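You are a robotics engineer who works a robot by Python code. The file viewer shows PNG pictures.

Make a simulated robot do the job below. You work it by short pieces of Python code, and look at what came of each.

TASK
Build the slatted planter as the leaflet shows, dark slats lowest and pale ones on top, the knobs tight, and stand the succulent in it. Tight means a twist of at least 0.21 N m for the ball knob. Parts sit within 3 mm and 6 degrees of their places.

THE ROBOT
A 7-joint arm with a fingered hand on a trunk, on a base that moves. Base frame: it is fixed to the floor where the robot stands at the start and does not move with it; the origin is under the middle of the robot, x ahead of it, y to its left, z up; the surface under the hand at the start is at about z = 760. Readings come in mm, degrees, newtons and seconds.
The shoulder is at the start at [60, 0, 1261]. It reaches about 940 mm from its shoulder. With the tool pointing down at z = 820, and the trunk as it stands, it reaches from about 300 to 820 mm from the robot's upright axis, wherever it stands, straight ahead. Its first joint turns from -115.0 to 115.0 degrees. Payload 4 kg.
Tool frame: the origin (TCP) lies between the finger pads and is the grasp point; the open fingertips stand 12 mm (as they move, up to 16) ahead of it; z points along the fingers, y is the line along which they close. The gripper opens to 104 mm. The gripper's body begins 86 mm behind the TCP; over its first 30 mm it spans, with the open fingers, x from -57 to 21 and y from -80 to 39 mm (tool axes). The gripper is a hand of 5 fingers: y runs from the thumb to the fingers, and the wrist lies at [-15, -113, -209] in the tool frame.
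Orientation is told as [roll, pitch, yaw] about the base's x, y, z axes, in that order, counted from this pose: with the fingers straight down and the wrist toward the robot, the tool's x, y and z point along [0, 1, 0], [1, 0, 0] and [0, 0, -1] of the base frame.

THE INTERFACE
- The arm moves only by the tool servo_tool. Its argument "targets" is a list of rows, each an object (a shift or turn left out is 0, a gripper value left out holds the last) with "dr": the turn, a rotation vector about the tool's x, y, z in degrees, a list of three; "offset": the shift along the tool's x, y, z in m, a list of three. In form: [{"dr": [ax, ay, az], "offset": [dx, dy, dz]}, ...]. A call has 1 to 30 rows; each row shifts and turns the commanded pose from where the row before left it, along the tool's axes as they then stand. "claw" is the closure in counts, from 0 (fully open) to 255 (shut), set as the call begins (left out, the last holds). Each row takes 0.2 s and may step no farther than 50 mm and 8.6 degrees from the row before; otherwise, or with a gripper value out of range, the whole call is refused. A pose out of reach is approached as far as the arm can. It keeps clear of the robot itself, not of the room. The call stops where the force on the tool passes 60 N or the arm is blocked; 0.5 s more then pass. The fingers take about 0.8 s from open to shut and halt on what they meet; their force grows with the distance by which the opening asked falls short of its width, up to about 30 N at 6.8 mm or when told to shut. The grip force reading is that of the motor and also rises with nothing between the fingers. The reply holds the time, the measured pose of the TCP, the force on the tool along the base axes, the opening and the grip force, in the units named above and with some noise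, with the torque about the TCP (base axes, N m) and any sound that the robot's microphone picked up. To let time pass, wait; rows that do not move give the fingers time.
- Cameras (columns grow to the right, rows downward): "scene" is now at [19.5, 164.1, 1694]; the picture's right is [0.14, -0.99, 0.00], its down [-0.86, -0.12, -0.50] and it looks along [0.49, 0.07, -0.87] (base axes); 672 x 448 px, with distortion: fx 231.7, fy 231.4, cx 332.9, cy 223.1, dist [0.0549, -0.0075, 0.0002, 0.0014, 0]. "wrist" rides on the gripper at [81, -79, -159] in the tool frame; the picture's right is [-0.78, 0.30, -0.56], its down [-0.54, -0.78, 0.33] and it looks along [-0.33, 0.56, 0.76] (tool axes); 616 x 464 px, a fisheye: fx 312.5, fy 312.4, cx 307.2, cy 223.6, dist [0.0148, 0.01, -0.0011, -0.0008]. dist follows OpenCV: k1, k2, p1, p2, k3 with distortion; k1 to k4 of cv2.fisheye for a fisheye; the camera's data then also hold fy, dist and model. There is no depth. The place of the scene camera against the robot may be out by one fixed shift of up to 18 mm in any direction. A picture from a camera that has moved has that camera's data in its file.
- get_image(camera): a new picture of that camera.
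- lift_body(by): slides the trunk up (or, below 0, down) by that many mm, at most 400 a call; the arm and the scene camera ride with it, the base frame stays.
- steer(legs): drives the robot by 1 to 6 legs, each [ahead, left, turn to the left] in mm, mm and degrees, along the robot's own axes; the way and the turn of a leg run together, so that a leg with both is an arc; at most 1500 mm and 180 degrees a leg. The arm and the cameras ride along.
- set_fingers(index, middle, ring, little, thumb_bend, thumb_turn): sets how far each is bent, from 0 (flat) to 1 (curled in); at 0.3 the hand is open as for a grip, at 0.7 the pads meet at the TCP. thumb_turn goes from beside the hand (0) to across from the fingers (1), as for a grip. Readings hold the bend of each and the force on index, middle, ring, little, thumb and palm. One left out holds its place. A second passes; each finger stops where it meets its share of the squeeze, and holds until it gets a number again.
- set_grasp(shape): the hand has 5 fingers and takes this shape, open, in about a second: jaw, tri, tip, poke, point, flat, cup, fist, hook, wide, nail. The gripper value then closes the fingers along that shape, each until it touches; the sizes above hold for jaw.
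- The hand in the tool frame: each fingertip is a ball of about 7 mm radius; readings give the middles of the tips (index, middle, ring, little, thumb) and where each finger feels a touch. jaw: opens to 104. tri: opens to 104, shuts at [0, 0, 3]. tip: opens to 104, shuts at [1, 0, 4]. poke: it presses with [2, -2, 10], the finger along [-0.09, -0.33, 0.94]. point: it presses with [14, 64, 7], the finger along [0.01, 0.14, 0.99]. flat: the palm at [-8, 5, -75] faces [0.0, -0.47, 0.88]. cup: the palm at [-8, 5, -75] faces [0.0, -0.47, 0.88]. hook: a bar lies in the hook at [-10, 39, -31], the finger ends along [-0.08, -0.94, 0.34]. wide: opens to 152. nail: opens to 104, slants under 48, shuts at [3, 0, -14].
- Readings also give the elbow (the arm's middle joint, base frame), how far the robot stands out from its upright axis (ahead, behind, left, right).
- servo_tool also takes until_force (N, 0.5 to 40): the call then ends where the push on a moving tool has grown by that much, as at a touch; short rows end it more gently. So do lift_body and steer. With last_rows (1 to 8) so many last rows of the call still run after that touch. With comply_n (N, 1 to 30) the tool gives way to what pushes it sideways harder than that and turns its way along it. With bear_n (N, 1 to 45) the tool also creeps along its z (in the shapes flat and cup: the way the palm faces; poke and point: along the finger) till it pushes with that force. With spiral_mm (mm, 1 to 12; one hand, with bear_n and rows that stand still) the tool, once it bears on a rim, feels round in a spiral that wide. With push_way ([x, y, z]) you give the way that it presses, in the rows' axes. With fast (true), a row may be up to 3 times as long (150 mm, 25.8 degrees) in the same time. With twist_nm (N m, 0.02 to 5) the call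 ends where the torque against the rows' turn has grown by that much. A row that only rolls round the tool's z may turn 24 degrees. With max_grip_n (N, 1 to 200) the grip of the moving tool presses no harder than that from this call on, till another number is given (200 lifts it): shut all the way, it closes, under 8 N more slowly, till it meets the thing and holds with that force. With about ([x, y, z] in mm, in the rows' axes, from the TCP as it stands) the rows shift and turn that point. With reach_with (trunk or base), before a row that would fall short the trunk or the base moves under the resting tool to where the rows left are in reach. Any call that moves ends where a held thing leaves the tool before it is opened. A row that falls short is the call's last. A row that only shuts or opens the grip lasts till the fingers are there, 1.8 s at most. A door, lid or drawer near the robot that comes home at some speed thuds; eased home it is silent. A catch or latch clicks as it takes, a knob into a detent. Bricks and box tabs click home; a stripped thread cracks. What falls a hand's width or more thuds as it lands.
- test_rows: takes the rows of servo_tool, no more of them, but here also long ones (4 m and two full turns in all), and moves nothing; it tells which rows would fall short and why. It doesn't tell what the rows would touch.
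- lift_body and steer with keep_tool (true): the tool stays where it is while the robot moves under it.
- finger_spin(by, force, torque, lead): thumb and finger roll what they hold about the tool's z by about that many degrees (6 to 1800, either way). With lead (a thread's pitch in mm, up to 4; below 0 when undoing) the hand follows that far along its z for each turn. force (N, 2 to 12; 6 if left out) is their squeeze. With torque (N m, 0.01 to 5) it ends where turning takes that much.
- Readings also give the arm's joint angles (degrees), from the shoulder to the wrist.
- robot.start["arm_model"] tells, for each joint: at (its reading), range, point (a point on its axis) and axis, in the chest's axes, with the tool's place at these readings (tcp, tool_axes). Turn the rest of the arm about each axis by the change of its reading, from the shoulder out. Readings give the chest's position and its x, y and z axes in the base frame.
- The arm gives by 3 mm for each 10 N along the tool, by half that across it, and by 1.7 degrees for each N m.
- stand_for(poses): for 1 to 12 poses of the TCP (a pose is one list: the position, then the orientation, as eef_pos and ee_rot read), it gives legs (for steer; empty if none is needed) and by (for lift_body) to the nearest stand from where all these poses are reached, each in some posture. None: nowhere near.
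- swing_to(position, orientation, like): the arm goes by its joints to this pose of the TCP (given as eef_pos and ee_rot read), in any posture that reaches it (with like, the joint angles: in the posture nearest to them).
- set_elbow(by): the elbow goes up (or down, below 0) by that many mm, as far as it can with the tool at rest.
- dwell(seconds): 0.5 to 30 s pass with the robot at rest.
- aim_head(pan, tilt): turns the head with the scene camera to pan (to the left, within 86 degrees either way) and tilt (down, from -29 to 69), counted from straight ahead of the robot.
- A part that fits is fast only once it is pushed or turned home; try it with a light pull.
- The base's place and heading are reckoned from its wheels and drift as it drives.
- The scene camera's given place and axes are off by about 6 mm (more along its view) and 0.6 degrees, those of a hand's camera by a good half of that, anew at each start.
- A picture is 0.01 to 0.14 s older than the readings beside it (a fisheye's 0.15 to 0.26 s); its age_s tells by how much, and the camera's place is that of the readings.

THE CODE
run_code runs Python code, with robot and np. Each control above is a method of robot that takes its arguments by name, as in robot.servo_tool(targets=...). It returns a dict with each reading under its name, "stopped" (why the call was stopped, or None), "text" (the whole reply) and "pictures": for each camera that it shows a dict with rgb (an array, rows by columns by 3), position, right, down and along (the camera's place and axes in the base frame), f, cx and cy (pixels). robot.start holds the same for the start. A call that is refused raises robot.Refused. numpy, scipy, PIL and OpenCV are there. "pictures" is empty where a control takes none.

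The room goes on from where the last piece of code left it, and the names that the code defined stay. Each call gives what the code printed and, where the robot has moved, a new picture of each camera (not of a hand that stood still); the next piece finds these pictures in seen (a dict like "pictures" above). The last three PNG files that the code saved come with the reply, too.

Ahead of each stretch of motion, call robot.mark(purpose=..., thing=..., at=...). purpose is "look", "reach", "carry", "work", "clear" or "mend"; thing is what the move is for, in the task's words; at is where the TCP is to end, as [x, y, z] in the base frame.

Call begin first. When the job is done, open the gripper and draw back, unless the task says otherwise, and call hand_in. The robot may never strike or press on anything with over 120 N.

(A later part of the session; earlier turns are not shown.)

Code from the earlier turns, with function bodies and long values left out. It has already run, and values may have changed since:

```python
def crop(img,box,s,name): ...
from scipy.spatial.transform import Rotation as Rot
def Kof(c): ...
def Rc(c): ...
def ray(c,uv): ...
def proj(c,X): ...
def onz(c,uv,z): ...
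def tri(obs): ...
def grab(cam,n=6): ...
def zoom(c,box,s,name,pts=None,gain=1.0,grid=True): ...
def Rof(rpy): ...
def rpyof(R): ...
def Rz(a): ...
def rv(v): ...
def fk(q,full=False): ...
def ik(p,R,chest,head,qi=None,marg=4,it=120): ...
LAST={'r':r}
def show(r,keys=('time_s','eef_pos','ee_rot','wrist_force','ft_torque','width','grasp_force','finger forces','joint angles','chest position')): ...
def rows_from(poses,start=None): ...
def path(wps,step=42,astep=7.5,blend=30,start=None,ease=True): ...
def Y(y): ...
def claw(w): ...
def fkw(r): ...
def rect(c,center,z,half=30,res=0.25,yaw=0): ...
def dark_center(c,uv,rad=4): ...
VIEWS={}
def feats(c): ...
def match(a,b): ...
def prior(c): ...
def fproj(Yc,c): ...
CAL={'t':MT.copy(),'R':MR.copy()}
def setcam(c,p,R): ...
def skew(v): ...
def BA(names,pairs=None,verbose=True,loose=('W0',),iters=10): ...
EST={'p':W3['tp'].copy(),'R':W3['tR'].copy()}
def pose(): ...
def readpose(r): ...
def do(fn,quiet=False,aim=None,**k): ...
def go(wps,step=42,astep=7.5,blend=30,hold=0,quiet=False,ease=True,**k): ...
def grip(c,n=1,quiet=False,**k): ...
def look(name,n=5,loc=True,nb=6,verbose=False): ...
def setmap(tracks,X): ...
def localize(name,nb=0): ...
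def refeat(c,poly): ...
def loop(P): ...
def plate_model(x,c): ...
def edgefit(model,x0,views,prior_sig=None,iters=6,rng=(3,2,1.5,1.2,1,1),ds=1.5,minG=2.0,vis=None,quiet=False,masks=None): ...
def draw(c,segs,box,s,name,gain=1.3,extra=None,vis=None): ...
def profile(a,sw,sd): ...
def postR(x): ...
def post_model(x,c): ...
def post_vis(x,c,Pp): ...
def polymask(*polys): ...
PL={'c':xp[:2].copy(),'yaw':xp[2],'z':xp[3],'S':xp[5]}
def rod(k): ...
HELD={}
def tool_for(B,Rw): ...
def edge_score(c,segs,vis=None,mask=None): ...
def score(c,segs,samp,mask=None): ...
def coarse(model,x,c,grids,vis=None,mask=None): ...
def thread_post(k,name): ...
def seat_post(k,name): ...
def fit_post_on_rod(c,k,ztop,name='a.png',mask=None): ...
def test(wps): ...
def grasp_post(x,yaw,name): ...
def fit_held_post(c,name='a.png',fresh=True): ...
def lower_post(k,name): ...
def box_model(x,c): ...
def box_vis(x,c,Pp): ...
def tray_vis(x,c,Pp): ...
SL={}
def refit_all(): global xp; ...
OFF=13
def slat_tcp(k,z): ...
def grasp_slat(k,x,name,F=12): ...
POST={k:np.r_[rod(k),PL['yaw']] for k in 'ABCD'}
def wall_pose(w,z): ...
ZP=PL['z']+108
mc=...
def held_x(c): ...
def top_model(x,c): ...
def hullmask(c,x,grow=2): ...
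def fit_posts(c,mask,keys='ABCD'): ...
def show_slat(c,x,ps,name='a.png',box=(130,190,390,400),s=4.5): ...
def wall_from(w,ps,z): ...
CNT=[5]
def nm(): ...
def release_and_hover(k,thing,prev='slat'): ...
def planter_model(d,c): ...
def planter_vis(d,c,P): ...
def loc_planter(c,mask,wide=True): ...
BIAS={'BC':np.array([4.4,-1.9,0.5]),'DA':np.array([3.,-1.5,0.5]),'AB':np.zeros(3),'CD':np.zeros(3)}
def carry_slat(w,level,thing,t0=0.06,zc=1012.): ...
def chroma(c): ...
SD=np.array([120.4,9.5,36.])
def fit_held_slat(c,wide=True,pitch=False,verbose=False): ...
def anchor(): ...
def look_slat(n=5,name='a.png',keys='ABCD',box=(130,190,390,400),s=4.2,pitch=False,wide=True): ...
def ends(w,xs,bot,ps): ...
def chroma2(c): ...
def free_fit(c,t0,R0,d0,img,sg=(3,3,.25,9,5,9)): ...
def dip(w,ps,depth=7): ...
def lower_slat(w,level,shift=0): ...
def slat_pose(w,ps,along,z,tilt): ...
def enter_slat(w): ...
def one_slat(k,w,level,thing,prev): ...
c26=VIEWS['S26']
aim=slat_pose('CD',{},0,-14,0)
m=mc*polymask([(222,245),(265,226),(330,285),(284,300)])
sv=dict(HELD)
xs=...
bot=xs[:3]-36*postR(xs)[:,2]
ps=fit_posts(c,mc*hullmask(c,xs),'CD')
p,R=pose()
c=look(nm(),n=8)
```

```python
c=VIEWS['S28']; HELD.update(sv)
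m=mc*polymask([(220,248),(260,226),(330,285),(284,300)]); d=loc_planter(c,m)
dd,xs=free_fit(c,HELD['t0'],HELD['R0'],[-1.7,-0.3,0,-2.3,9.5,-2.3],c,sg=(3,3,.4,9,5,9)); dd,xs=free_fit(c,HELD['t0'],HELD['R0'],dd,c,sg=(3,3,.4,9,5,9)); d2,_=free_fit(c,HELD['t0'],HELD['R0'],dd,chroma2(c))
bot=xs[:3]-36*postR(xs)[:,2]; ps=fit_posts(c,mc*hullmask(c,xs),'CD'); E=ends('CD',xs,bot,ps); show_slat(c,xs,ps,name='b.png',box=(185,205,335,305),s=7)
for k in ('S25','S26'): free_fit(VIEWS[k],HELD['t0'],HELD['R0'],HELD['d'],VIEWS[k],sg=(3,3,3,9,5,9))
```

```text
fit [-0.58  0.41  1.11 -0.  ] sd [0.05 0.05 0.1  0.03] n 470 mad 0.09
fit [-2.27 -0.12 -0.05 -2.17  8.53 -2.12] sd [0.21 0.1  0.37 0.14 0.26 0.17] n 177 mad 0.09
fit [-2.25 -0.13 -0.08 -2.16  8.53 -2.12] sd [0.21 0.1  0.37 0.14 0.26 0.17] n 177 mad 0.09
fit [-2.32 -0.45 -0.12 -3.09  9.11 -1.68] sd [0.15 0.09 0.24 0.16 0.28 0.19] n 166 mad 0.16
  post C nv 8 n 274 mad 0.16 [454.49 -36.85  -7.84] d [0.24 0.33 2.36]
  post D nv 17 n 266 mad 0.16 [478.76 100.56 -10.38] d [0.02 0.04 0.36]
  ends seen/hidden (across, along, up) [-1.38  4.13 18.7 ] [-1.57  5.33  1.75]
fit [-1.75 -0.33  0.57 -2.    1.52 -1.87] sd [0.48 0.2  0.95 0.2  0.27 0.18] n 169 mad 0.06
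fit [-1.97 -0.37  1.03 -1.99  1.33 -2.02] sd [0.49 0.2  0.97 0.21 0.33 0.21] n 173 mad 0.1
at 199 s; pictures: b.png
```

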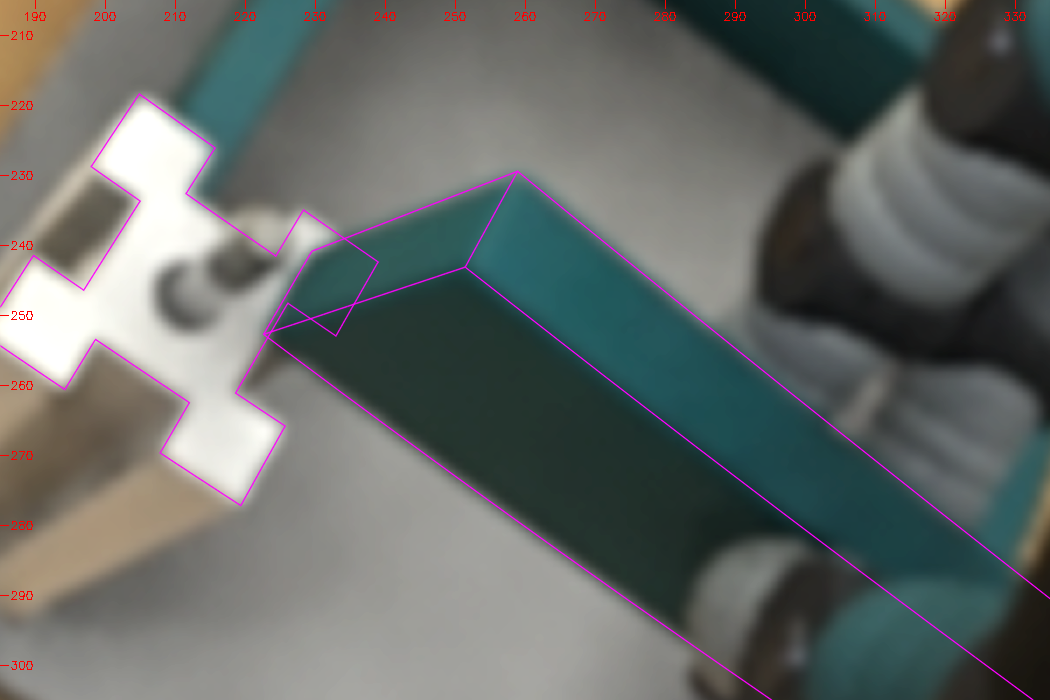

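```python
HELD.update(top=c['tR'].T@(xs[:3]-c['tp']),R=c['tR'].T@postR(xs),b=c['tR'].T@(bot-c['tp'])); anchor()
EST['p'],EST['R']=c['tp'].copy(),c['tR'].copy()
def look2(w,n=8,name='a.png',sg=(3,3,.5,9,1.2,9),box=(185,205,335,305),s=7,wide=False):
    c=look(nm(),n=n,loc=False); d=loc_planter(c,mc*hullmask(c,held_x(c),4))
    d0=HELD['d'].copy(); d0[2]=0
    if wide:
        fit_held_slat(c,wide=True); d0=HELD['d'].copy(); d0[2]=0
    d1,_=free_fit(c,HELD['t0'],HELD['R0'],d0,chroma2(c),sg=(3,3,.25,9,5,9)); d0[[0,1,5]]=d1[[0,1,5]]
    dd,xs=free_fit(c,HELD['t0'],HELD['R0'],d0,c,sg=sg); Rw=postR(xs); bot=xs[:3]-36*Rw[:,2]; p,R=c['tp'],c['tR']
    HELD.update(top=R.T@(xs[:3]-p),R=R.T@Rw,b=R.T@(bot-p),n=len(LAST['e']),d=dd,cp=d1[4])
    ps=fit_posts(c,mc*hullmask(c,xs),w); ps={k:v for k,v in ps.items() if np.linalg.norm(v[:2]-POST[k][:2])<1.0}; E=ends(w,xs,bot,ps)
    if name: show_slat(c,xs,ps,name=name,box=box,s=s)
    return c,xs,ps,E
robot.mark(purpose="mend",thing="dark slat",at=tool_for(*wall_pose('CD',PL['z']))[0].round(1).tolist())
r=go([slat_pose('CD',{},0,11,-4),slat_pose('CD',{},-0.4,5.5,1.5)],step=15,astep=4,hold=1)
c,xs,ps,E=look2('CD')
```

```text
stopped: None | time_s 200.0 | eef_pos [470.8, 44.8, 931.4] | ee_rot [-9.6, 2.1, -8.0] | wrist_force [-0.6, -0.8, -0.6] | ft_torque [0.01, 0.01, 0.0] | width 3.5 | grasp_force 12.1 | finger forces [5.1, 6.0, 0.1, 0.0, 11.0, 0.0] | joint angles [2.5, 65.3, -43.8, 110.1, -44.1, -33.5, 58.4] | chest position [-46.5, 192.9, 1264.5]
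   + ['touch: [[9.1, 3.4, 5.3], [-8.8, 4.1, 3.4], -, -, [0.7, -5.1, 2.7]]', "joints allow a turn about the tool's z of: [200.0, -330.0]"]
fit [ 0.45  0.18 -0.35 -0.01] sd [0.05 0.06 0.1  0.03] n 460 mad 0.24
fit [-0.07 -0.32 -0.   -0.77  0.85  0.37] sd [0.15 0.12 0.24 0.16 0.33 0.21] n 168 mad 0.18
fit [-0.04  0.01  0.    0.    0.44  0.13] sd [0.24 0.16 0.45 0.15 0.25 0.18] n 173 mad 0.11
  post C nv 8 n 255 mad 0.14 [454.29 -36.54  -7.04] d [0.03 0.63 3.16]
  post D nv 19 n 376 mad 0.15 [478.62 100.62 -10.49] d [-0.12  0.1   0.26]
  ends seen/hidden (across, along, up) [-0.62 -1.47  7.52] [-0.33 -1.46  9.13]
at 200 s; pictures: scene, wrist, a.png
```

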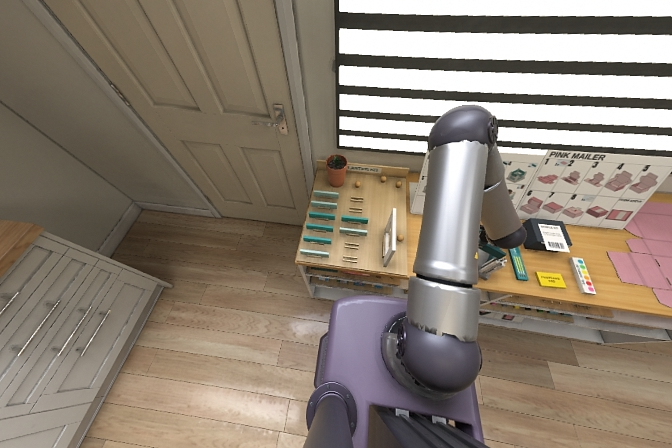

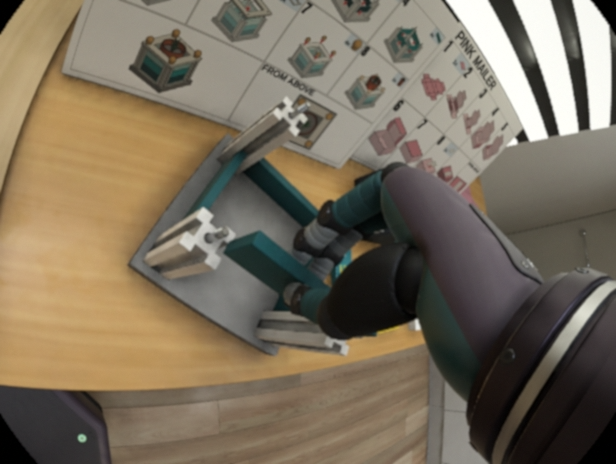

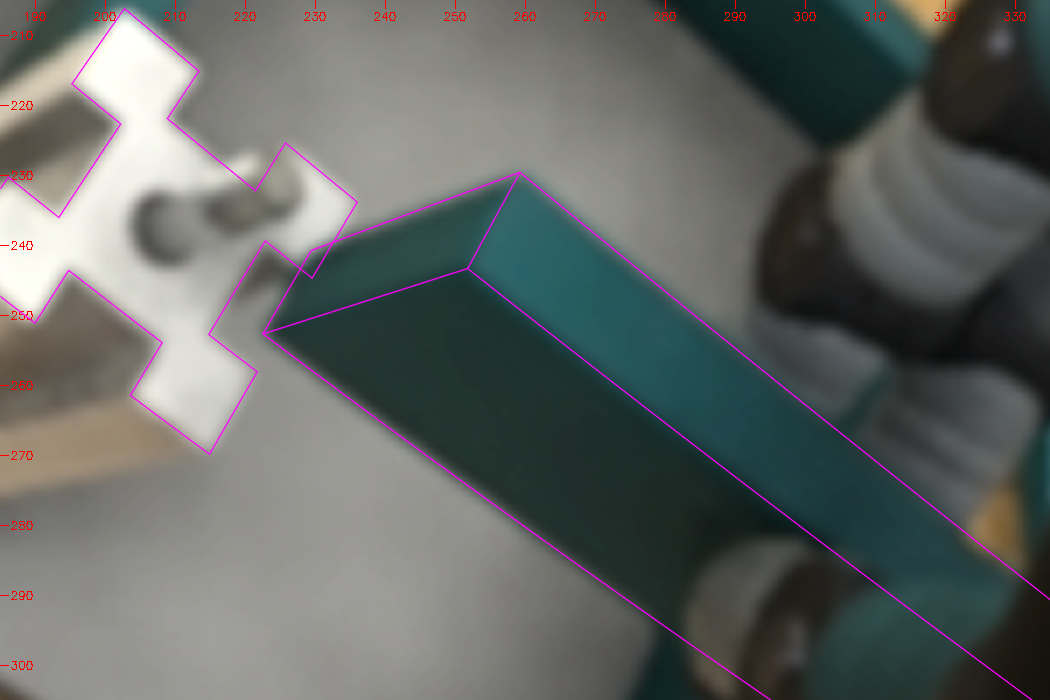

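```python
def steps(w,ps,seq,hold=2,**k):
    P=[slat_pose(w,ps,*s) for s in seq]
    return do(robot.servo_tool,aim=P[-1],targets=rows_from(P)+[{'offset':[0,0,0]}]*hold,**k)
def check(w):
    sv=dict(HELD); c,xs,ps,E=look2(w,n=5,name='b.png',sg=(3,3,.5,9,3,9)); dp=HELD['cp']-sv['cp']; print('pitch change (colour fit)',round(dp,1))
    for k in ('top','R','b','d','cp'): HELD[k]=sv[k]
    return dp,E
r=steps('CD',ps,[(-0.6,4,2),(-0.6,3.8,2),(-0.6,1,2),(-0.6,-1.6,2)])
dp,E=check('CD')
```

```text
stopped: None | time_s 201.3 | eef_pos [472.3, 46.9, 921.3] | ee_rot [-11.1, 2.4, -8.1] | wrist_force [0.1, -0.3, 0.1] | ft_torque [0.01, 0.01, -0.01] | width 4.1 | grasp_force 12.3 | finger forces [5.9, 5.7, 0.0, 0.0, 11.5, 0.0] | joint angles [1.2, 67.4, -43.9, 109.5, -41.6, -32.7, 57.4] | chest position [-46.5, 192.8, 1264.5]
   + ['mean force: [0.37, -0.26, 0.32]', 'touch: [[9.2, 5.4, 4.5], [-8.5, 2.9, 3.6], -, -, [-0.5, -5.9, 4.0]]', "joints allow a turn about the tool's z of: [200.0, -340.0]"]
fit [ 0.16  0.89 -0.9  -0.06] sd [0.05 0.05 0.09 0.03] n 474 mad 0.16
fit [ 0.09 -0.1  -0.04 -1.02  0.49 -1.41] sd [0.14 0.13 0.24 0.16 0.31 0.19] n 160 mad 0.16
fit [ 0.02  0.17 -0.07 -0.09  0.78 -1.41] sd [0.19 0.16 0.4  0.15 0.25 0.14] n 166 mad 0.13
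  post C nv 8 n 263 mad 0.17 [454.5  -36.71  -7.27] d [0.24 0.46 2.93]
  post D nv 15 n 413 mad 0.14 [478.78 100.69 -10.5 ] d [0.03 0.17 0.25]
  ends seen/hidden (across, along, up) [ 1.17 -0.6  -3.07] [-1.58 -0.5   0.83]
pitch change (colour fit) -0.4
at 201 s; pictures: scene, wrist, b.png
```

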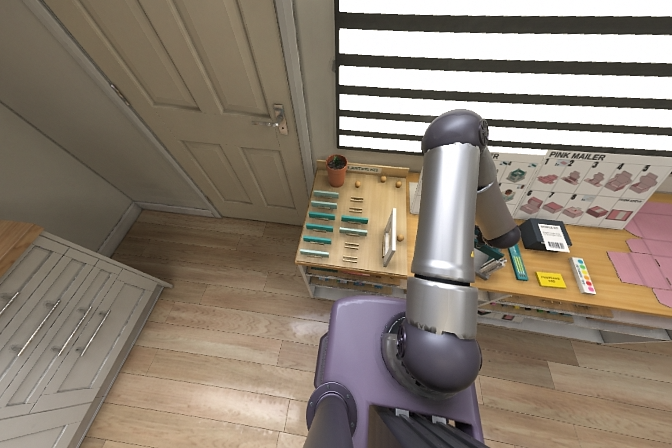

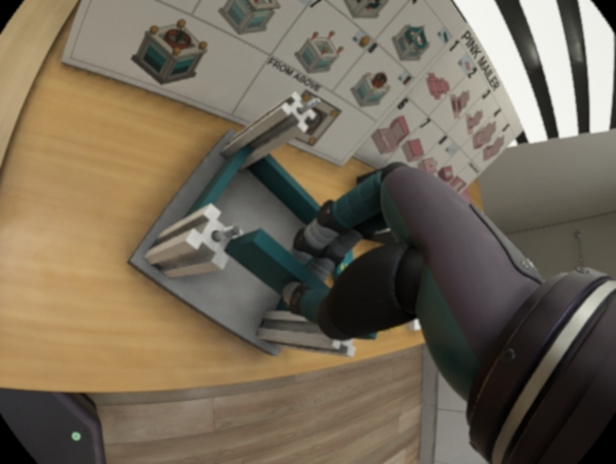

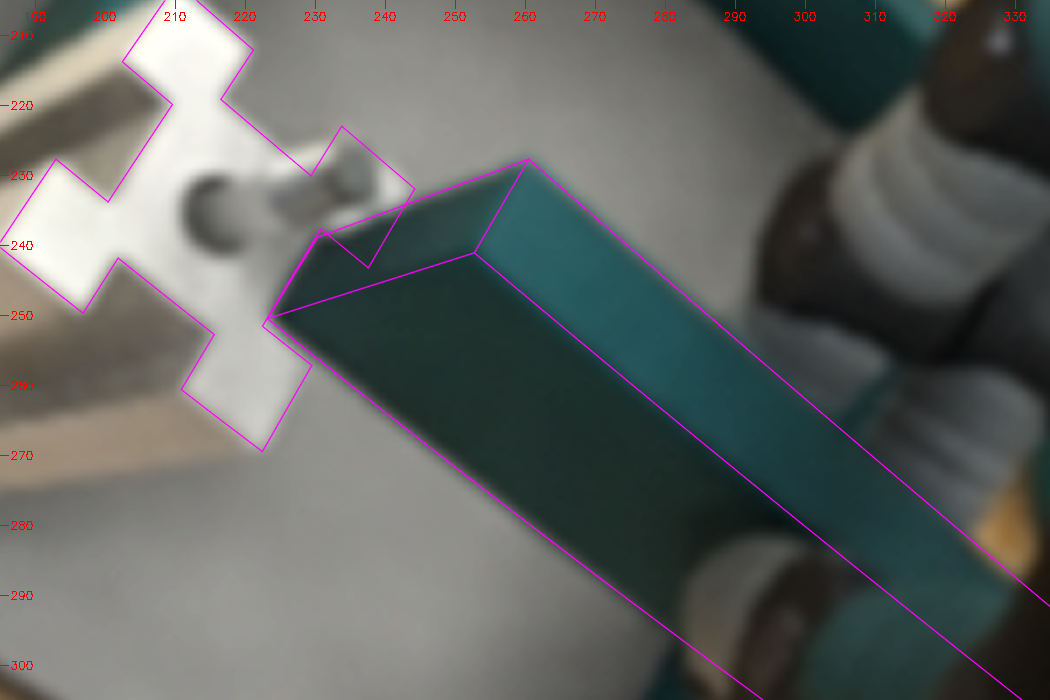

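```python
def adopt(c,dd):
    d,x=free_fit(c,HELD['t0'],HELD['R0'],dd,c,sg=(3,3,.3,9,.3,9)); Rw=postR(x); p,R=c['tp'],c['tR']
    HELD.update(top=R.T@(x[:3]-p),R=R.T@Rw,b=R.T@(x[:3]-36*Rw[:,2]-p),d=d)
c=VIEWS['S%d'%CNT[0]]; adopt(c,[0.02,0.1,0,-0.09,0.5,-1.5])
r=steps('CD',ps,[(0,-1.0,2.2),(0,-1.0,2.2),(0.1,-3,1.2),(0.1,-5,0.3)])
dp,E=check('CD')
```

```text
fit [ 0.03  0.17 -0.04 -0.07  0.63 -1.45] sd [0.14 0.12 0.27 0.14 0.19 0.12] n 166 mad 0.13
stopped: None | time_s 202.8 | eef_pos [472.5, 47.0, 919.0] | ee_rot [-9.3, 2.6, -6.8] | wrist_force [-0.3, -3.6, 2.3] | ft_torque [0.05, -0.05, -0.04] | width 5.5 | grasp_force 11.7 | finger forces [7.4, 4.6, 0.0, 0.1, 11.4, 0.0] | joint angles [3.3, 67.4, -43.1, 108.9, -43.3, -34.8, 57.4] | chest position [-46.7, 192.3, 1264.5]
   + ['mean force: [-0.34, -3.56, 1.88]', 'touch: [[9.2, 5.3, 3.4], [-8.7, 3.1, 4.2], -, -, [0.1, -6.0, 2.7]]', "joints allow a turn about the tool's z of: [200.0, -330.0]"]
fit [ 0.37  0.6  -0.49 -0.05] sd [0.05 0.06 0.09 0.03] n 434 mad 0.2
fit [-0.01 -1.27  0.07 -1.88  1.75 -2.26] sd [0.12 0.12 0.22 0.17 0.23 0.11] n 179 mad 0.21
fit [-0.2  -0.69  0.44 -1.08  2.08 -2.2 ] sd [0.18 0.16 0.39 0.14 0.22 0.11] n 173 mad 0.13
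  post C nv 8 n 263 mad 0.13 [454.6  -37.    -7.25] d [0.34 0.17 2.95]
  post D nv 15 n 370 mad 0.14 [478.75 100.71 -10.49] d [0.   0.19 0.26]
  ends seen/hidden (across, along, up) [ 1.41 -0.7  -3.58] [-0.52 -0.66 -6.2 ]
pitch change (colour fit) 0.9
at 203 s; pictures: scene, wrist, b.png
```

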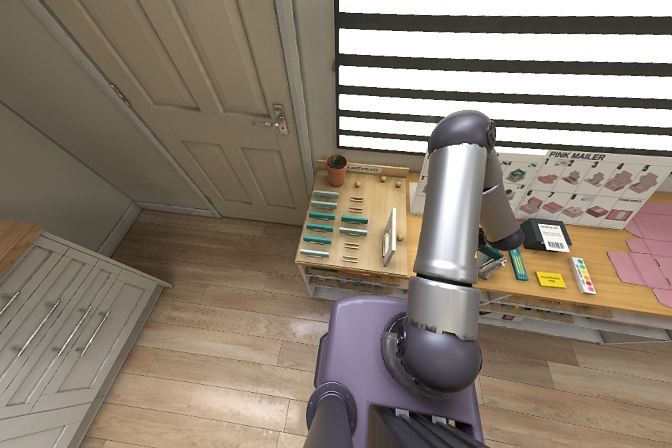

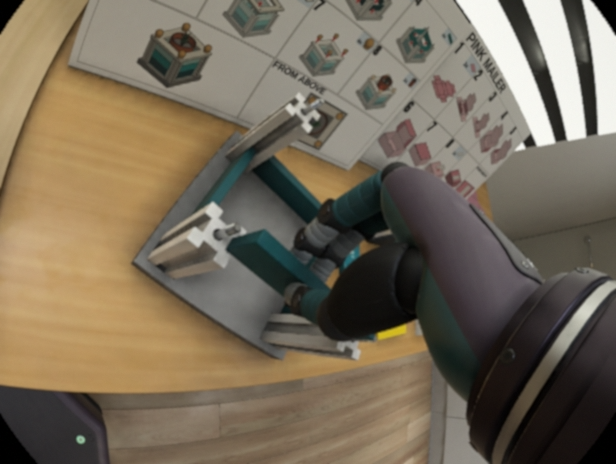

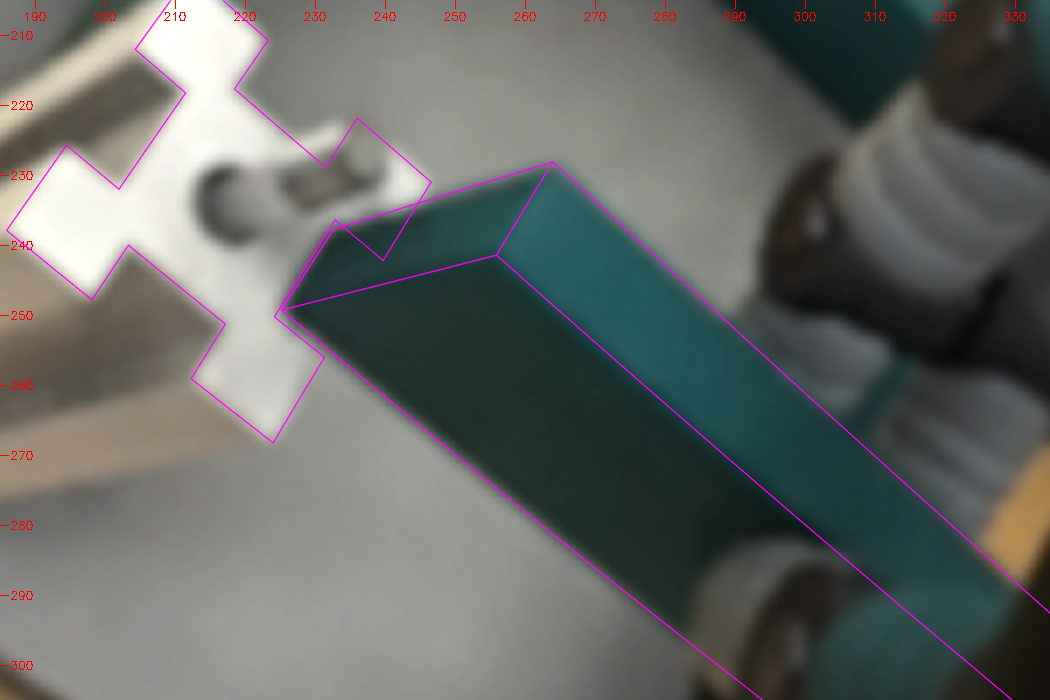

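```python
def nudge(along,across,down,hold=2):
    p,R=pose(); Rw=R@HELD['R']; a=Rw[:,1].copy(); a[2]=0; a/=np.linalg.norm(a); n=np.array([a[1],-a[0],0]); sh=along*a+across*n
    P=[(p+sh,R),(p+sh+[0,0,-down*0.3],R),(p+sh+[0,0,-down*0.65],R),(p+sh+[0,0,-down],R)]
    r=do(robot.servo_tool,aim=P[-1],targets=rows_from(P)+[{'offset':[0,0,0]}]*hold); F=np.array(r['mean force']); print('force across/along/up',np.array([F@n,F@a,F[2]])); return r
r=nudge(-1.7,-0.2,7)
dp,E=check('CD')
```

```text
stopped: None | time_s 204.1 | eef_pos [471.2, 43.0, 912.8] | ee_rot [-9.2, 2.4, -7.1] | wrist_force [-0.2, -5.2, 2.9] | ft_torque [0.04, -0.07, -0.02] | width 5.3 | grasp_force 11.9 | finger forces [8.2, 4.1, 0.0, 0.1, 11.3, 0.0] | joint angles [3.7, 68.6, -42.9, 108.4, -42.3, -35.3, 56.8] | chest position [-46.7, 192.2, 1264.5]
   + ['mean force: [0.43, -4.39, 2.86]', 'touch: [[9.8, 5.8, 3.8], [-9.1, 2.9, 3.8], -, -, [-1.6, -6.0, 2.3]]', "joints allow a turn about the tool's z of: [200.0, -330.0]"]
force across/along/up [ 1.2  -4.24  2.86]
fit [-0.23  0.15 -0.21  0.03] sd [0.05 0.05 0.09 0.03] n 436 mad 0.18
fit [ 0.37 -0.51 -0.03  0.15  3.36 -2.23] sd [0.14 0.14 0.24 0.32 0.48 0.15] n 86 mad 0.37
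fit [ 0.55 -0.24 -0.15  0.76  3.23 -2.6 ] sd [0.23 0.19 0.46 0.33 0.48 0.17] n 84 mad 0.4
  post C nv 8 n 281 mad 0.15 [454.49 -36.88  -7.45] d [0.23 0.3  2.75]
  post D nv 16 n 386 mad 0.14 [478.77 100.7  -10.03] d [0.03 0.18 0.71]
  ends seen/hidden (across, along, up) [ 2.03 -2.35 -9.75] [ -1.03  -2.2  -14.75]
pitch change (colour fit) 2.5
at 204 s; pictures: scene, wrist, b.png
```

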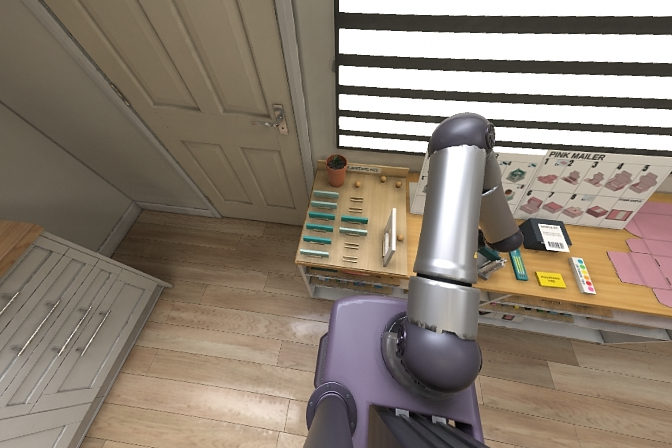

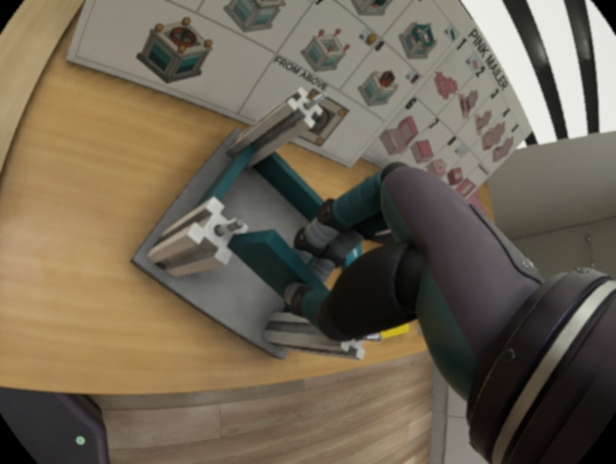

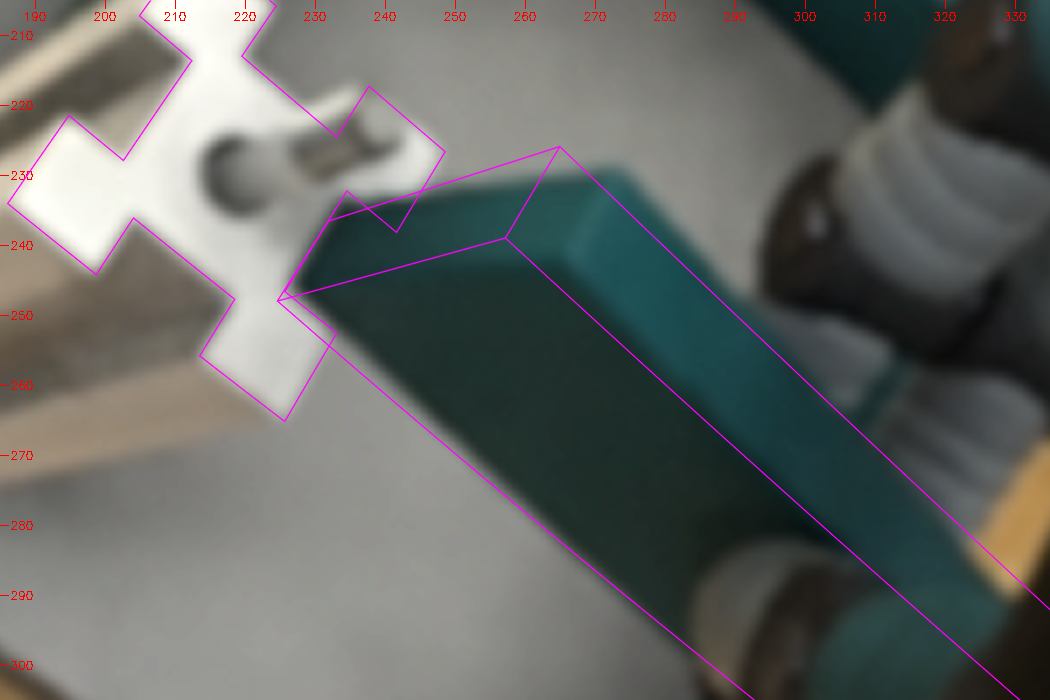

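```python
c=VIEWS['S%d'%CNT[0]]; EST['p'],EST['R']=c['tp'].copy(),c['tR'].copy()
dd,xs=free_fit(c,HELD['t0'],HELD['R0'],[0,-0.8,0,-1,9.5,-2],chroma2(c),sg=(3,3,.5,9,5,9)); dd,xs=free_fit(c,HELD['t0'],HELD['R0'],dd,c,sg=(3,3,.5,9,5,9)); bot=xs[:3]-36*postR(xs)[:,2]; E=ends('CD',xs,bot,{})
show_slat(c,xs,{},name='b.png',box=(185,205,335,305),s=7)
c30=VIEWS['S30']; Bw,Rww=wall_pose('CD',ZP)
def pinch(c): return Rww.T@(c['tp']+c['tR']@[0,-1,3.5]-Bw)
for k in ('S26','S27','S28','S29','S30','S31','S32'): print(k,pinch(VIEWS[k]),rpyof(VIEWS[k]['tR']))
```

```text
fit [-0.17 -1.43 -0.33 -1.35 10.3  -1.92] sd [0.22 0.18 0.38 0.19 0.24 0.16] n 176 mad 0.25
fit [-0.06 -0.89 -0.23 -0.43 10.69 -1.79] sd [0.2  0.16 0.38 0.16 0.25 0.13] n 180 mad 0.15
  ends seen/hidden (across, along, up) [ 1.35 -0.16 -3.33] [ -0.13   1.64 -24.01]
S26 [ 1.48 14.03 31.25] [-3.35  1.85 -7.88]
S27 [ 0.42 14.63 11.54] [-0.24  1.81 -7.84]
S28 [-0.18 15.54 37.33] [-0.33  1.9  -7.87]
S29 [ 0.56 13.54 33.46] [-9.63  2.15 -8.11]
S30 [ 1.34 14.75 23.8 ] [-11.05   2.42  -8.07]
S31 [ 1.78 14.02 20.24] [-9.28  2.48 -6.81]
S32 [ 1.96 11.5  13.73] [-9.22  2.44 -6.97]
at 204 s; pictures: b.png
```

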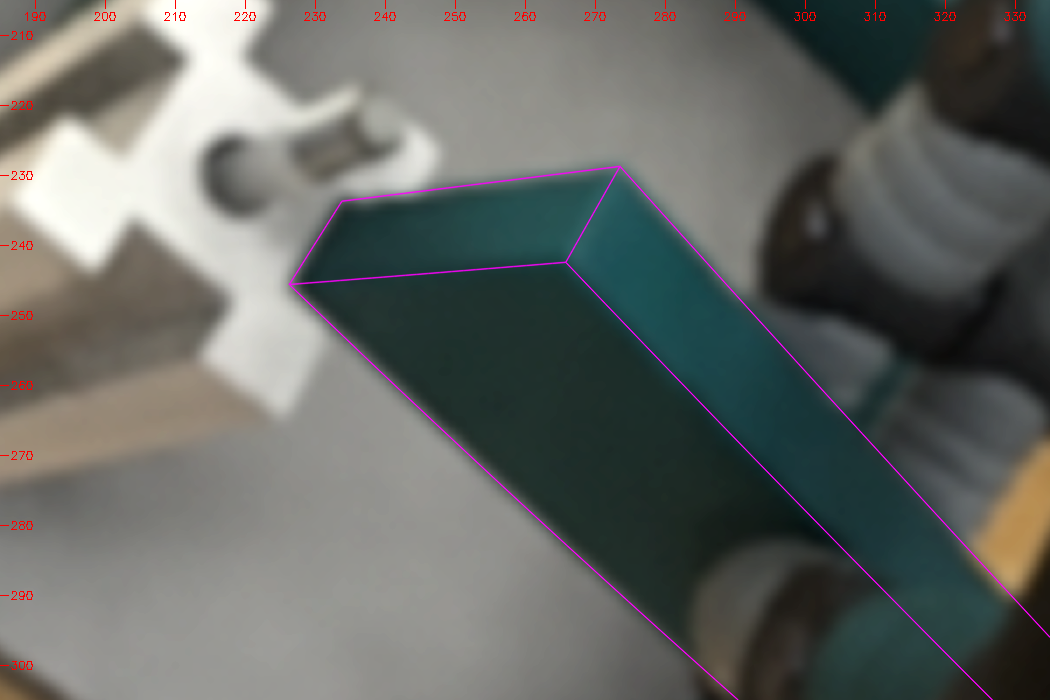

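```python
def from_pinch(q,roll,pitch=2.3,yaw=-7.3):
    R=Rof([roll,pitch,yaw]); return (Bw+Rww@np.array(q,float)-R@[0,-1,3.5],R)
arc=lambda a,rad=51.8,ac=1.6:[ac,60-rad*np.cos(np.radians(a)),-3.3+rad*np.sin(np.radians(a))]
P=[from_pinch(arc(19.5,51.4,1.9),-5),from_pinch(arc(19.5,51.4,1.9),-1),from_pinch(arc(20,51.4,1.8),2.5)]+[from_pinch(arc(a),2.5) for a in (23,26,29,32)]+[from_pinch(arc(32),0),from_pinch(arc(32,52.6,1.2),-2.5)]
r=do(robot.servo_tool,aim=P[-1],targets=rows_from(P)+[{'offset':[0,0,0]}]*2)
c=look(nm(),n=8,loc=False); d=loc_planter(c,mc*polymask([(215,255),(245,226),(275,226),(330,285),(284,300)])); print(pinch(c))
zoom(c,(185,205,335,305),7,'a.png',gain=1.3)
```

```text
stopped: None | time_s 206.4 | eef_pos [471.5, 49.2, 922.6] | ee_rot [-2.2, 2.3, -7.4] | wrist_force [0.0, -0.9, -1.0] | ft_torque [-0.06, 0.0, 0.04] | width 5.4 | grasp_force 11.6 | finger forces [6.2, 5.2, 0.1, 0.1, 11.3, 0.0] | joint angles [8.8, 65.1, -40.5, 108.3, -49.5, -38.8, 61.8] | chest position [-46.4, 192.6, 1264.5]
   + ['mean force: [-0.37, -2.29, 0.27]', 'touch: [[8.6, 3.0, 3.7], [-9.0, 3.9, 3.7], -, -, [0.4, -5.3, 2.8]]', "joints allow a turn about the tool's z of: [200.0, -330.0]"]
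fit [0.47 0.44 0.69 0.08] sd [0.05 0.05 0.1  0.03] n 452 mad 0.16
[ 0.68 17.72 22.84]
at 206 s; pictures: scene, wrist, a.png
```

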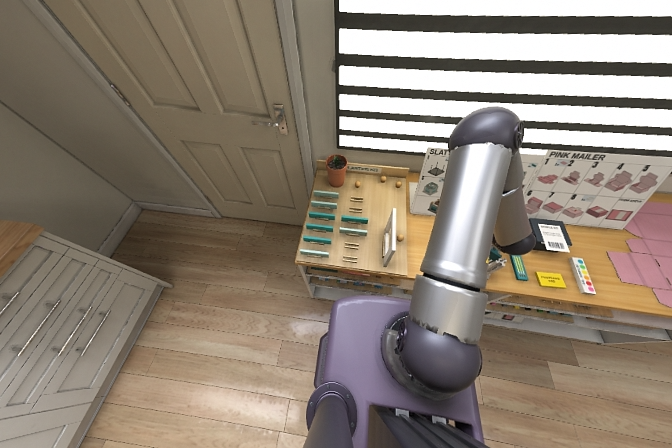

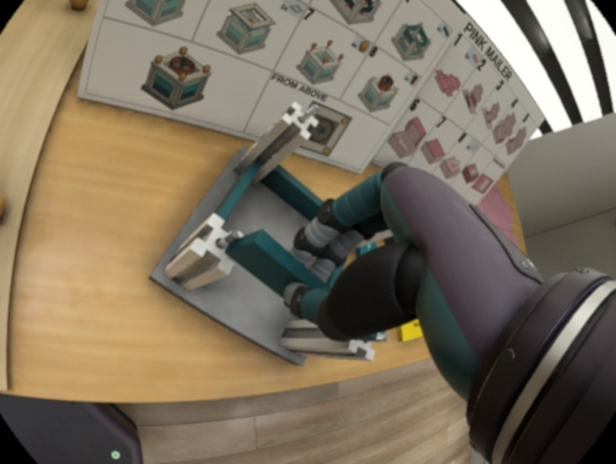

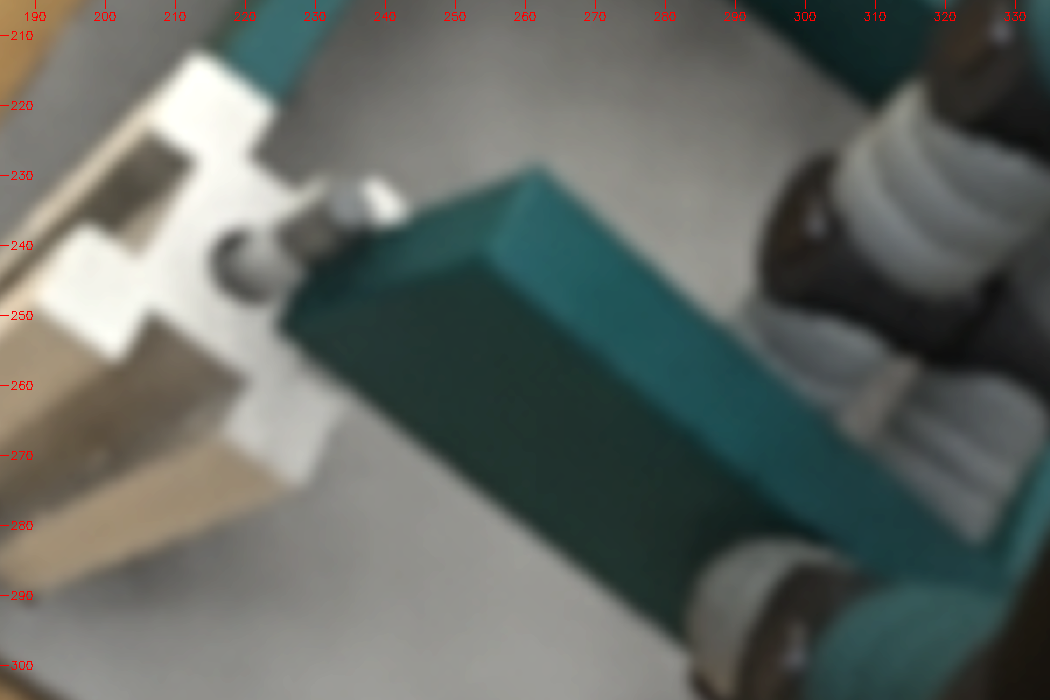

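```python
SD=np.array([120.3,9.4,35.6])
def nearer(t,dz): return CAL['t']+(t-CAL['t'])*(t[2]-dz-CAL['t'][2])/(t[2]-CAL['t'][2])
piv=HELD['t0']+HELD['R0']@[0,48+OFF,0]; HELD['t0']=HELD['t0']+nearer(piv,2.0)-piv
c=VIEWS['S%d'%CNT[0]]
dd,xs=free_fit(c,HELD['t0'],HELD['R0'],[0,0,0,0,1.5,0],chroma2(c),sg=(3,3,.3,9,5,9)); dd,xs=free_fit(c,HELD['t0'],HELD['R0'],dd,c,sg=(3,3,.3,9,5,9)); bot=xs[:3]-SD[2]*postR(xs)[:,2]; E=ends('CD',xs,bot,{})
adopt(c,dd); HELD['b']=HELD['top']-SD[2]*HELD['R'][:,2]
def look2(w,n=8,name='a.png',sg=(3,3,.35,9,1.2,9),box=(185,205,335,305),s=7,wide=False):
    c=look(nm(),n=n,loc=False); d=loc_planter(c,mc*hullmask(c,held_x(c),4)); BIAS[w]=d[:3].copy()
    d0=HELD['d'].copy(); d0[2]=0
    if wide:
        fit_held_slat(c,wide=True); d0=HELD['d'].copy(); d0[2]=0
    d1,_=free_fit(c,HELD['t0'],HELD['R0'],d0,chroma2(c),sg=(3,3,.25,9,5,9)); d0[[0,1,5]]=d1[[0,1,5]]
    dd,xs=free_fit(c,HELD['t0'],HELD['R0'],d0,c,sg=sg); Rw=postR(xs); bot=xs[:3]-SD[2]*Rw[:,2]; p,R=c['tp'],c['tR']
    HELD.update(top=R.T@(xs[:3]-p),R=R.T@Rw,b=R.T@(bot-p),n=len(LAST['e']),d=dd,cp=d1[4])
    ps=fit_posts(c,mc*hullmask(c,xs),w); ps={k:v for k,v in ps.items() if np.linalg.norm(v[:2]-POST[k][:2])<1.0}; E=ends(w,xs,bot,ps)
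    if name: show_slat(c,xs,ps,name=name,box=box,s=s)
    return c,xs,ps,E
POST['C'][:2]=[454.4,-36.8]
p,R=pose()
r=go([(p+Rww@[0,-2,12],R),slat_pose('CD',{},0,11,-3),slat_pose('CD',{},-0.3,4,0.7)],step=12,astep=4,blend=5,hold=1)
c,xs,ps,E=look2('CD',sg=(3,3,.35,9,3,9))
```

```text
fit [-0.33 -1.   -0.06 -0.18  0.87 -1.75] sd [0.15 0.13 0.28 0.16 0.28 0.16] n 177 mad 0.21
fit [-0.15 -0.65 -0.08  0.94  0.95 -1.53] sd [0.13 0.12 0.26 0.14 0.24 0.1 ] n 188 mad 0.12
  ends seen/hidden (across, along, up) [-1.33  6.01  5.65] [-3.67  6.95 -9.16]
fit [-0.14 -0.65 -0.09  0.94  0.98 -1.52] sd [0.13 0.12 0.26 0.14 0.19 0.09] n 189 mad 0.12
stopped: None | time_s 207.9 | eef_pos [474.2, 46.5, 925.6] | ee_rot [-10.3, 1.5, -6.2] | wrist_force [0.8, 0.1, -0.4] | ft_torque [0.03, 0.03, 0.02] | width 4.1 | grasp_force 12.2 | finger forces [5.4, 5.4, 0.0, 0.0, 10.9, 0.0] | joint angles [2.2, 66.9, -43.9, 110.0, -41.4, -35.2, 55.3] | chest position [-46.5, 192.9, 1264.5]
   + ['touch: [[9.4, 4.5, 3.3], [-9.1, 3.3, 4.1], -, -, [-0.7, -6.4, 3.5]]', "joints allow a turn about the tool's z of: [200.0, -330.0]"]
fit [ 0.19  0.54 -0.53  0.01] sd [0.05 0.06 0.1  0.03] n 437 mad 0.2
fit [-0.63 -1.42 -0.    0.34  2.57 -1.56] sd [0.13 0.14 0.23 0.16 0.3  0.18] n 163 mad 0.17
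fit [-0.71 -0.79  0.24  1.07  2.73 -1.49] sd [0.15 0.15 0.3  0.14 0.22 0.1 ] n 178 mad 0.14
  post C nv 8 n 283 mad 0.12 [454.56 -36.78  -6.91] d [0.16 0.02 3.29]
  post D nv 17 n 389 mad 0.17 [478.85 100.63 -10.1 ] d [0.1  0.11 0.65]
  ends seen/hidden (across, along, up) [-1.    0.42  5.21] [-0.3   0.44  3.3 ]
at 208 s; pictures: scene, wrist, a.png
```

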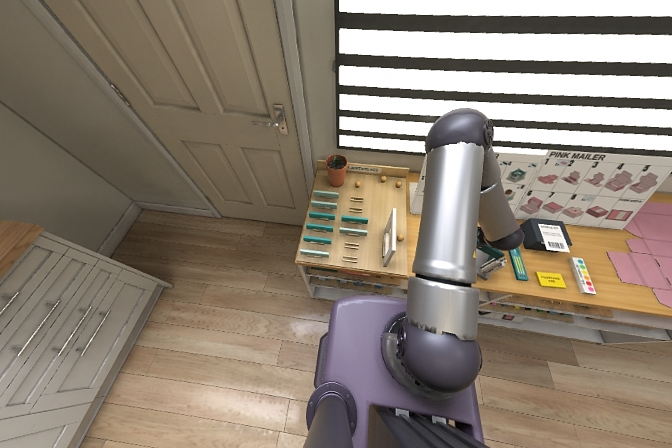

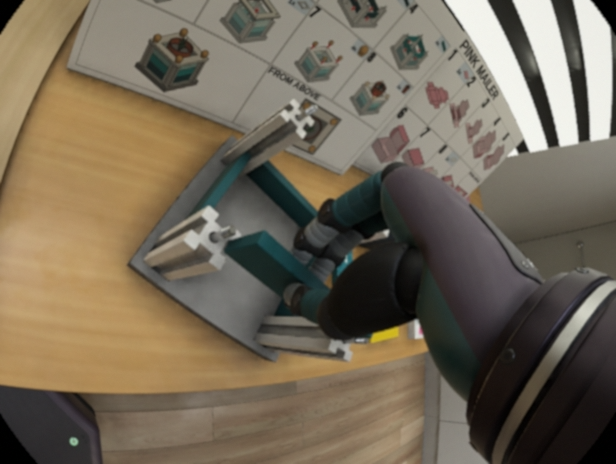

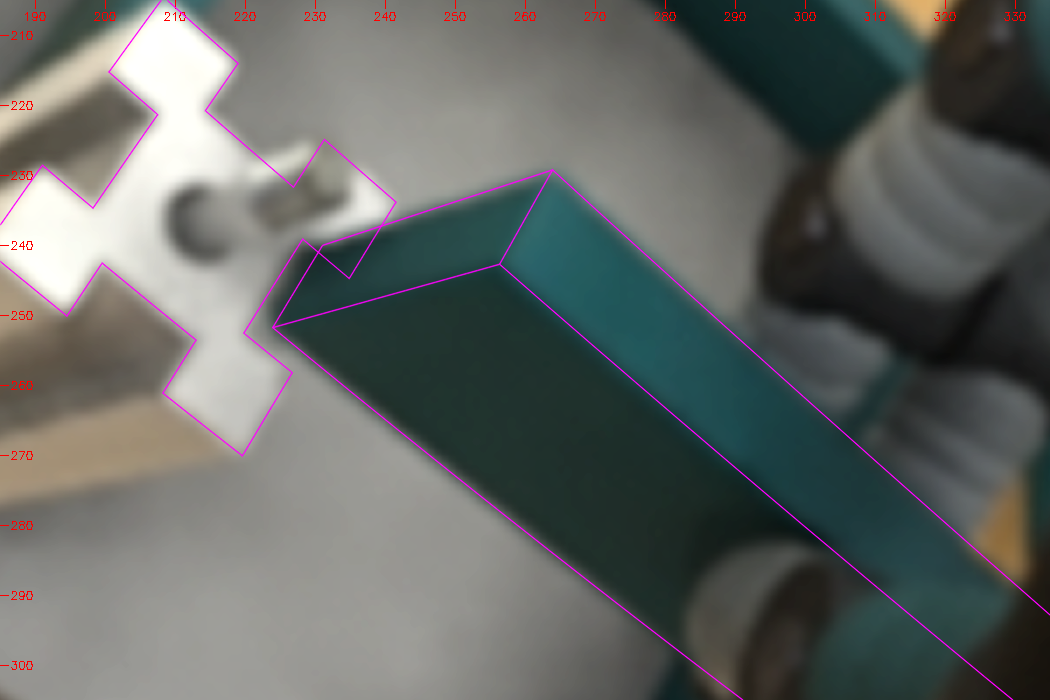

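```python
def slat_pose(w,ps,along,z,tilt,across=0.0):
    B,Rw=wall_from(w,ps,ZP+z); return tool_for(B+along*Rw[:,1]+across*Rw[:,0],Rw@rv([-tilt,0,0]))
def steps(w,ps,seq,hold=2,**k):
    P=[slat_pose(w,ps,*s) for s in seq]
    r=do(robot.servo_tool,True,aim=P[-1],targets=rows_from(P)+[{'offset':[0,0,0]}]*hold,**k)
    Rw=wall_pose(w,0)[1]; F=np.array(r.get('mean force',r['wrist_force'])); print('stopped' if r['stopped'] else 'ran','force across/along/up',Rw.T@F,'z',r['eef_pos'][2]); LAST['F']=Rw.T@F
    return r
r=steps('CD',ps,[(-0.7,2.5,0,0.2)],hold=2)
c,xs,ps,E=look2('CD',sg=(3,3,.35,9,3,9))
if np.abs(E[:,0]-0.2).max()<0.6 and np.abs(E[:,1]+0.7).max()<0.6:
    r=steps('CD',ps,[(-0.7,0,0,0.2),(-0.7,-2.5,0,0.2),(-0.7,-5,0,0.2)]); dp,E=check('CD')
```

```text
ran force across/along/up [ 0.05 -0.39 -0.56] z 923.5
fit [-0.38  0.53 -0.52 -0.07] sd [0.05 0.05 0.09 0.03] n 465 mad 0.17
fit [-0.51 -1.23 -0.04  0.34  2.65 -1.25] sd [0.13 0.13 0.23 0.16 0.24 0.15] n 165 mad 0.18
fit [-0.54 -0.69  0.05  1.13  3.01 -1.13] sd [0.15 0.14 0.3  0.14 0.21 0.11] n 179 mad 0.11
  post C nv 9 n 292 mad 0.15 [454.54 -36.7   -6.99] d [0.14 0.1  3.21]
  post D nv 17 n 393 mad 0.15 [478.84 100.7  -10.16] d [0.1  0.18 0.59]
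  ends seen/hidden (across, along, up) [ 0.07 -0.03  2.54] [ 0.63 -0.02  2.62]
at 209 s; pictures: scene, wrist, a.png
```

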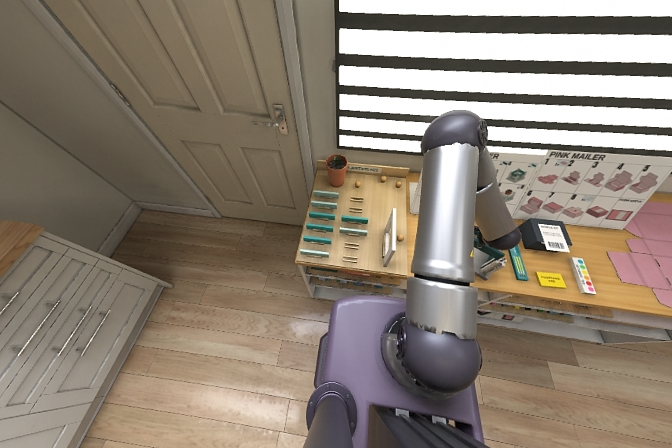

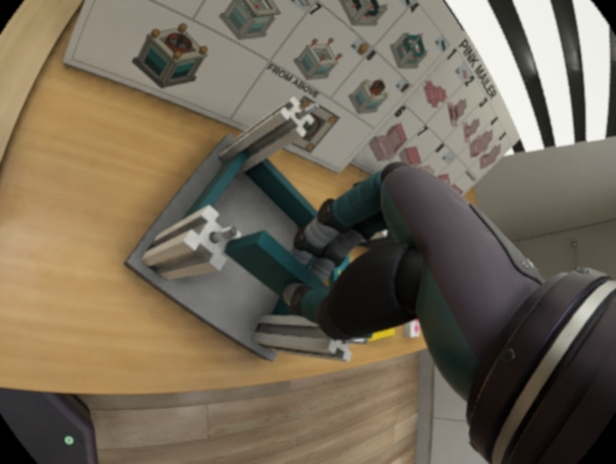

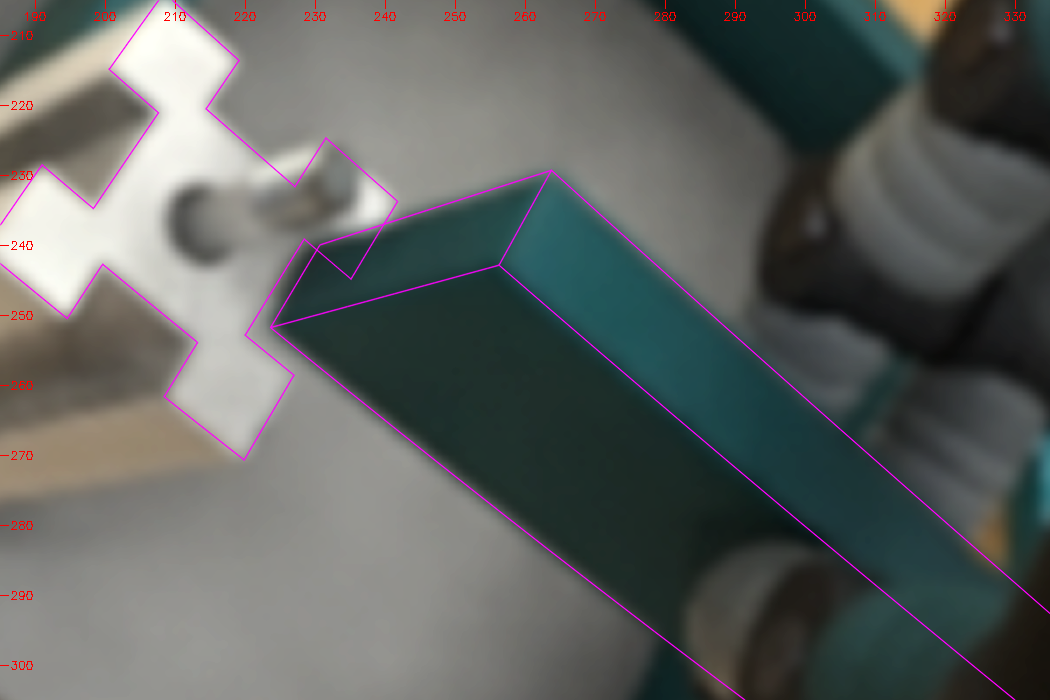

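```python
r=steps('CD',ps,[(-0.7,2.2,0,0.2),(-0.7,0.5,0,0.2),(-0.7,-2,0,0.2),(-0.7,-4.5,0,0.2)]); dp,E=check('CD')
```

```text
ran force across/along/up [ 0.45  0.01 -0.12] z 916.0
fit [-0.39  0.59 -1.1   0.08] sd [0.05 0.05 0.09 0.03] n 462 mad 0.22
fit [-0.77 -1.27  0.07  0.27  2.71 -1.84] sd [0.12 0.13 0.23 0.17 0.24 0.1 ] n 177 mad 0.2
fit [-0.62 -0.58  0.04  1.11  3.48 -1.28] sd [0.18 0.16 0.37 0.15 0.2  0.1 ] n 180 mad 0.14
  post C nv 8 n 306 mad 0.18 [455.19 -36.59  -6.86] d [0.79 0.21 3.34]
  post D nv 17 n 411 mad 0.14 [478.72 100.79 -10.11] d [-0.03  0.27  0.64]
  ends seen/hidden (across, along, up) [-0.41 -1.1  -3.87] [-0.49 -1.1  -4.74]
pitch change (colour fit) 0.1
at 210 s; pictures: scene, wrist, b.png
```

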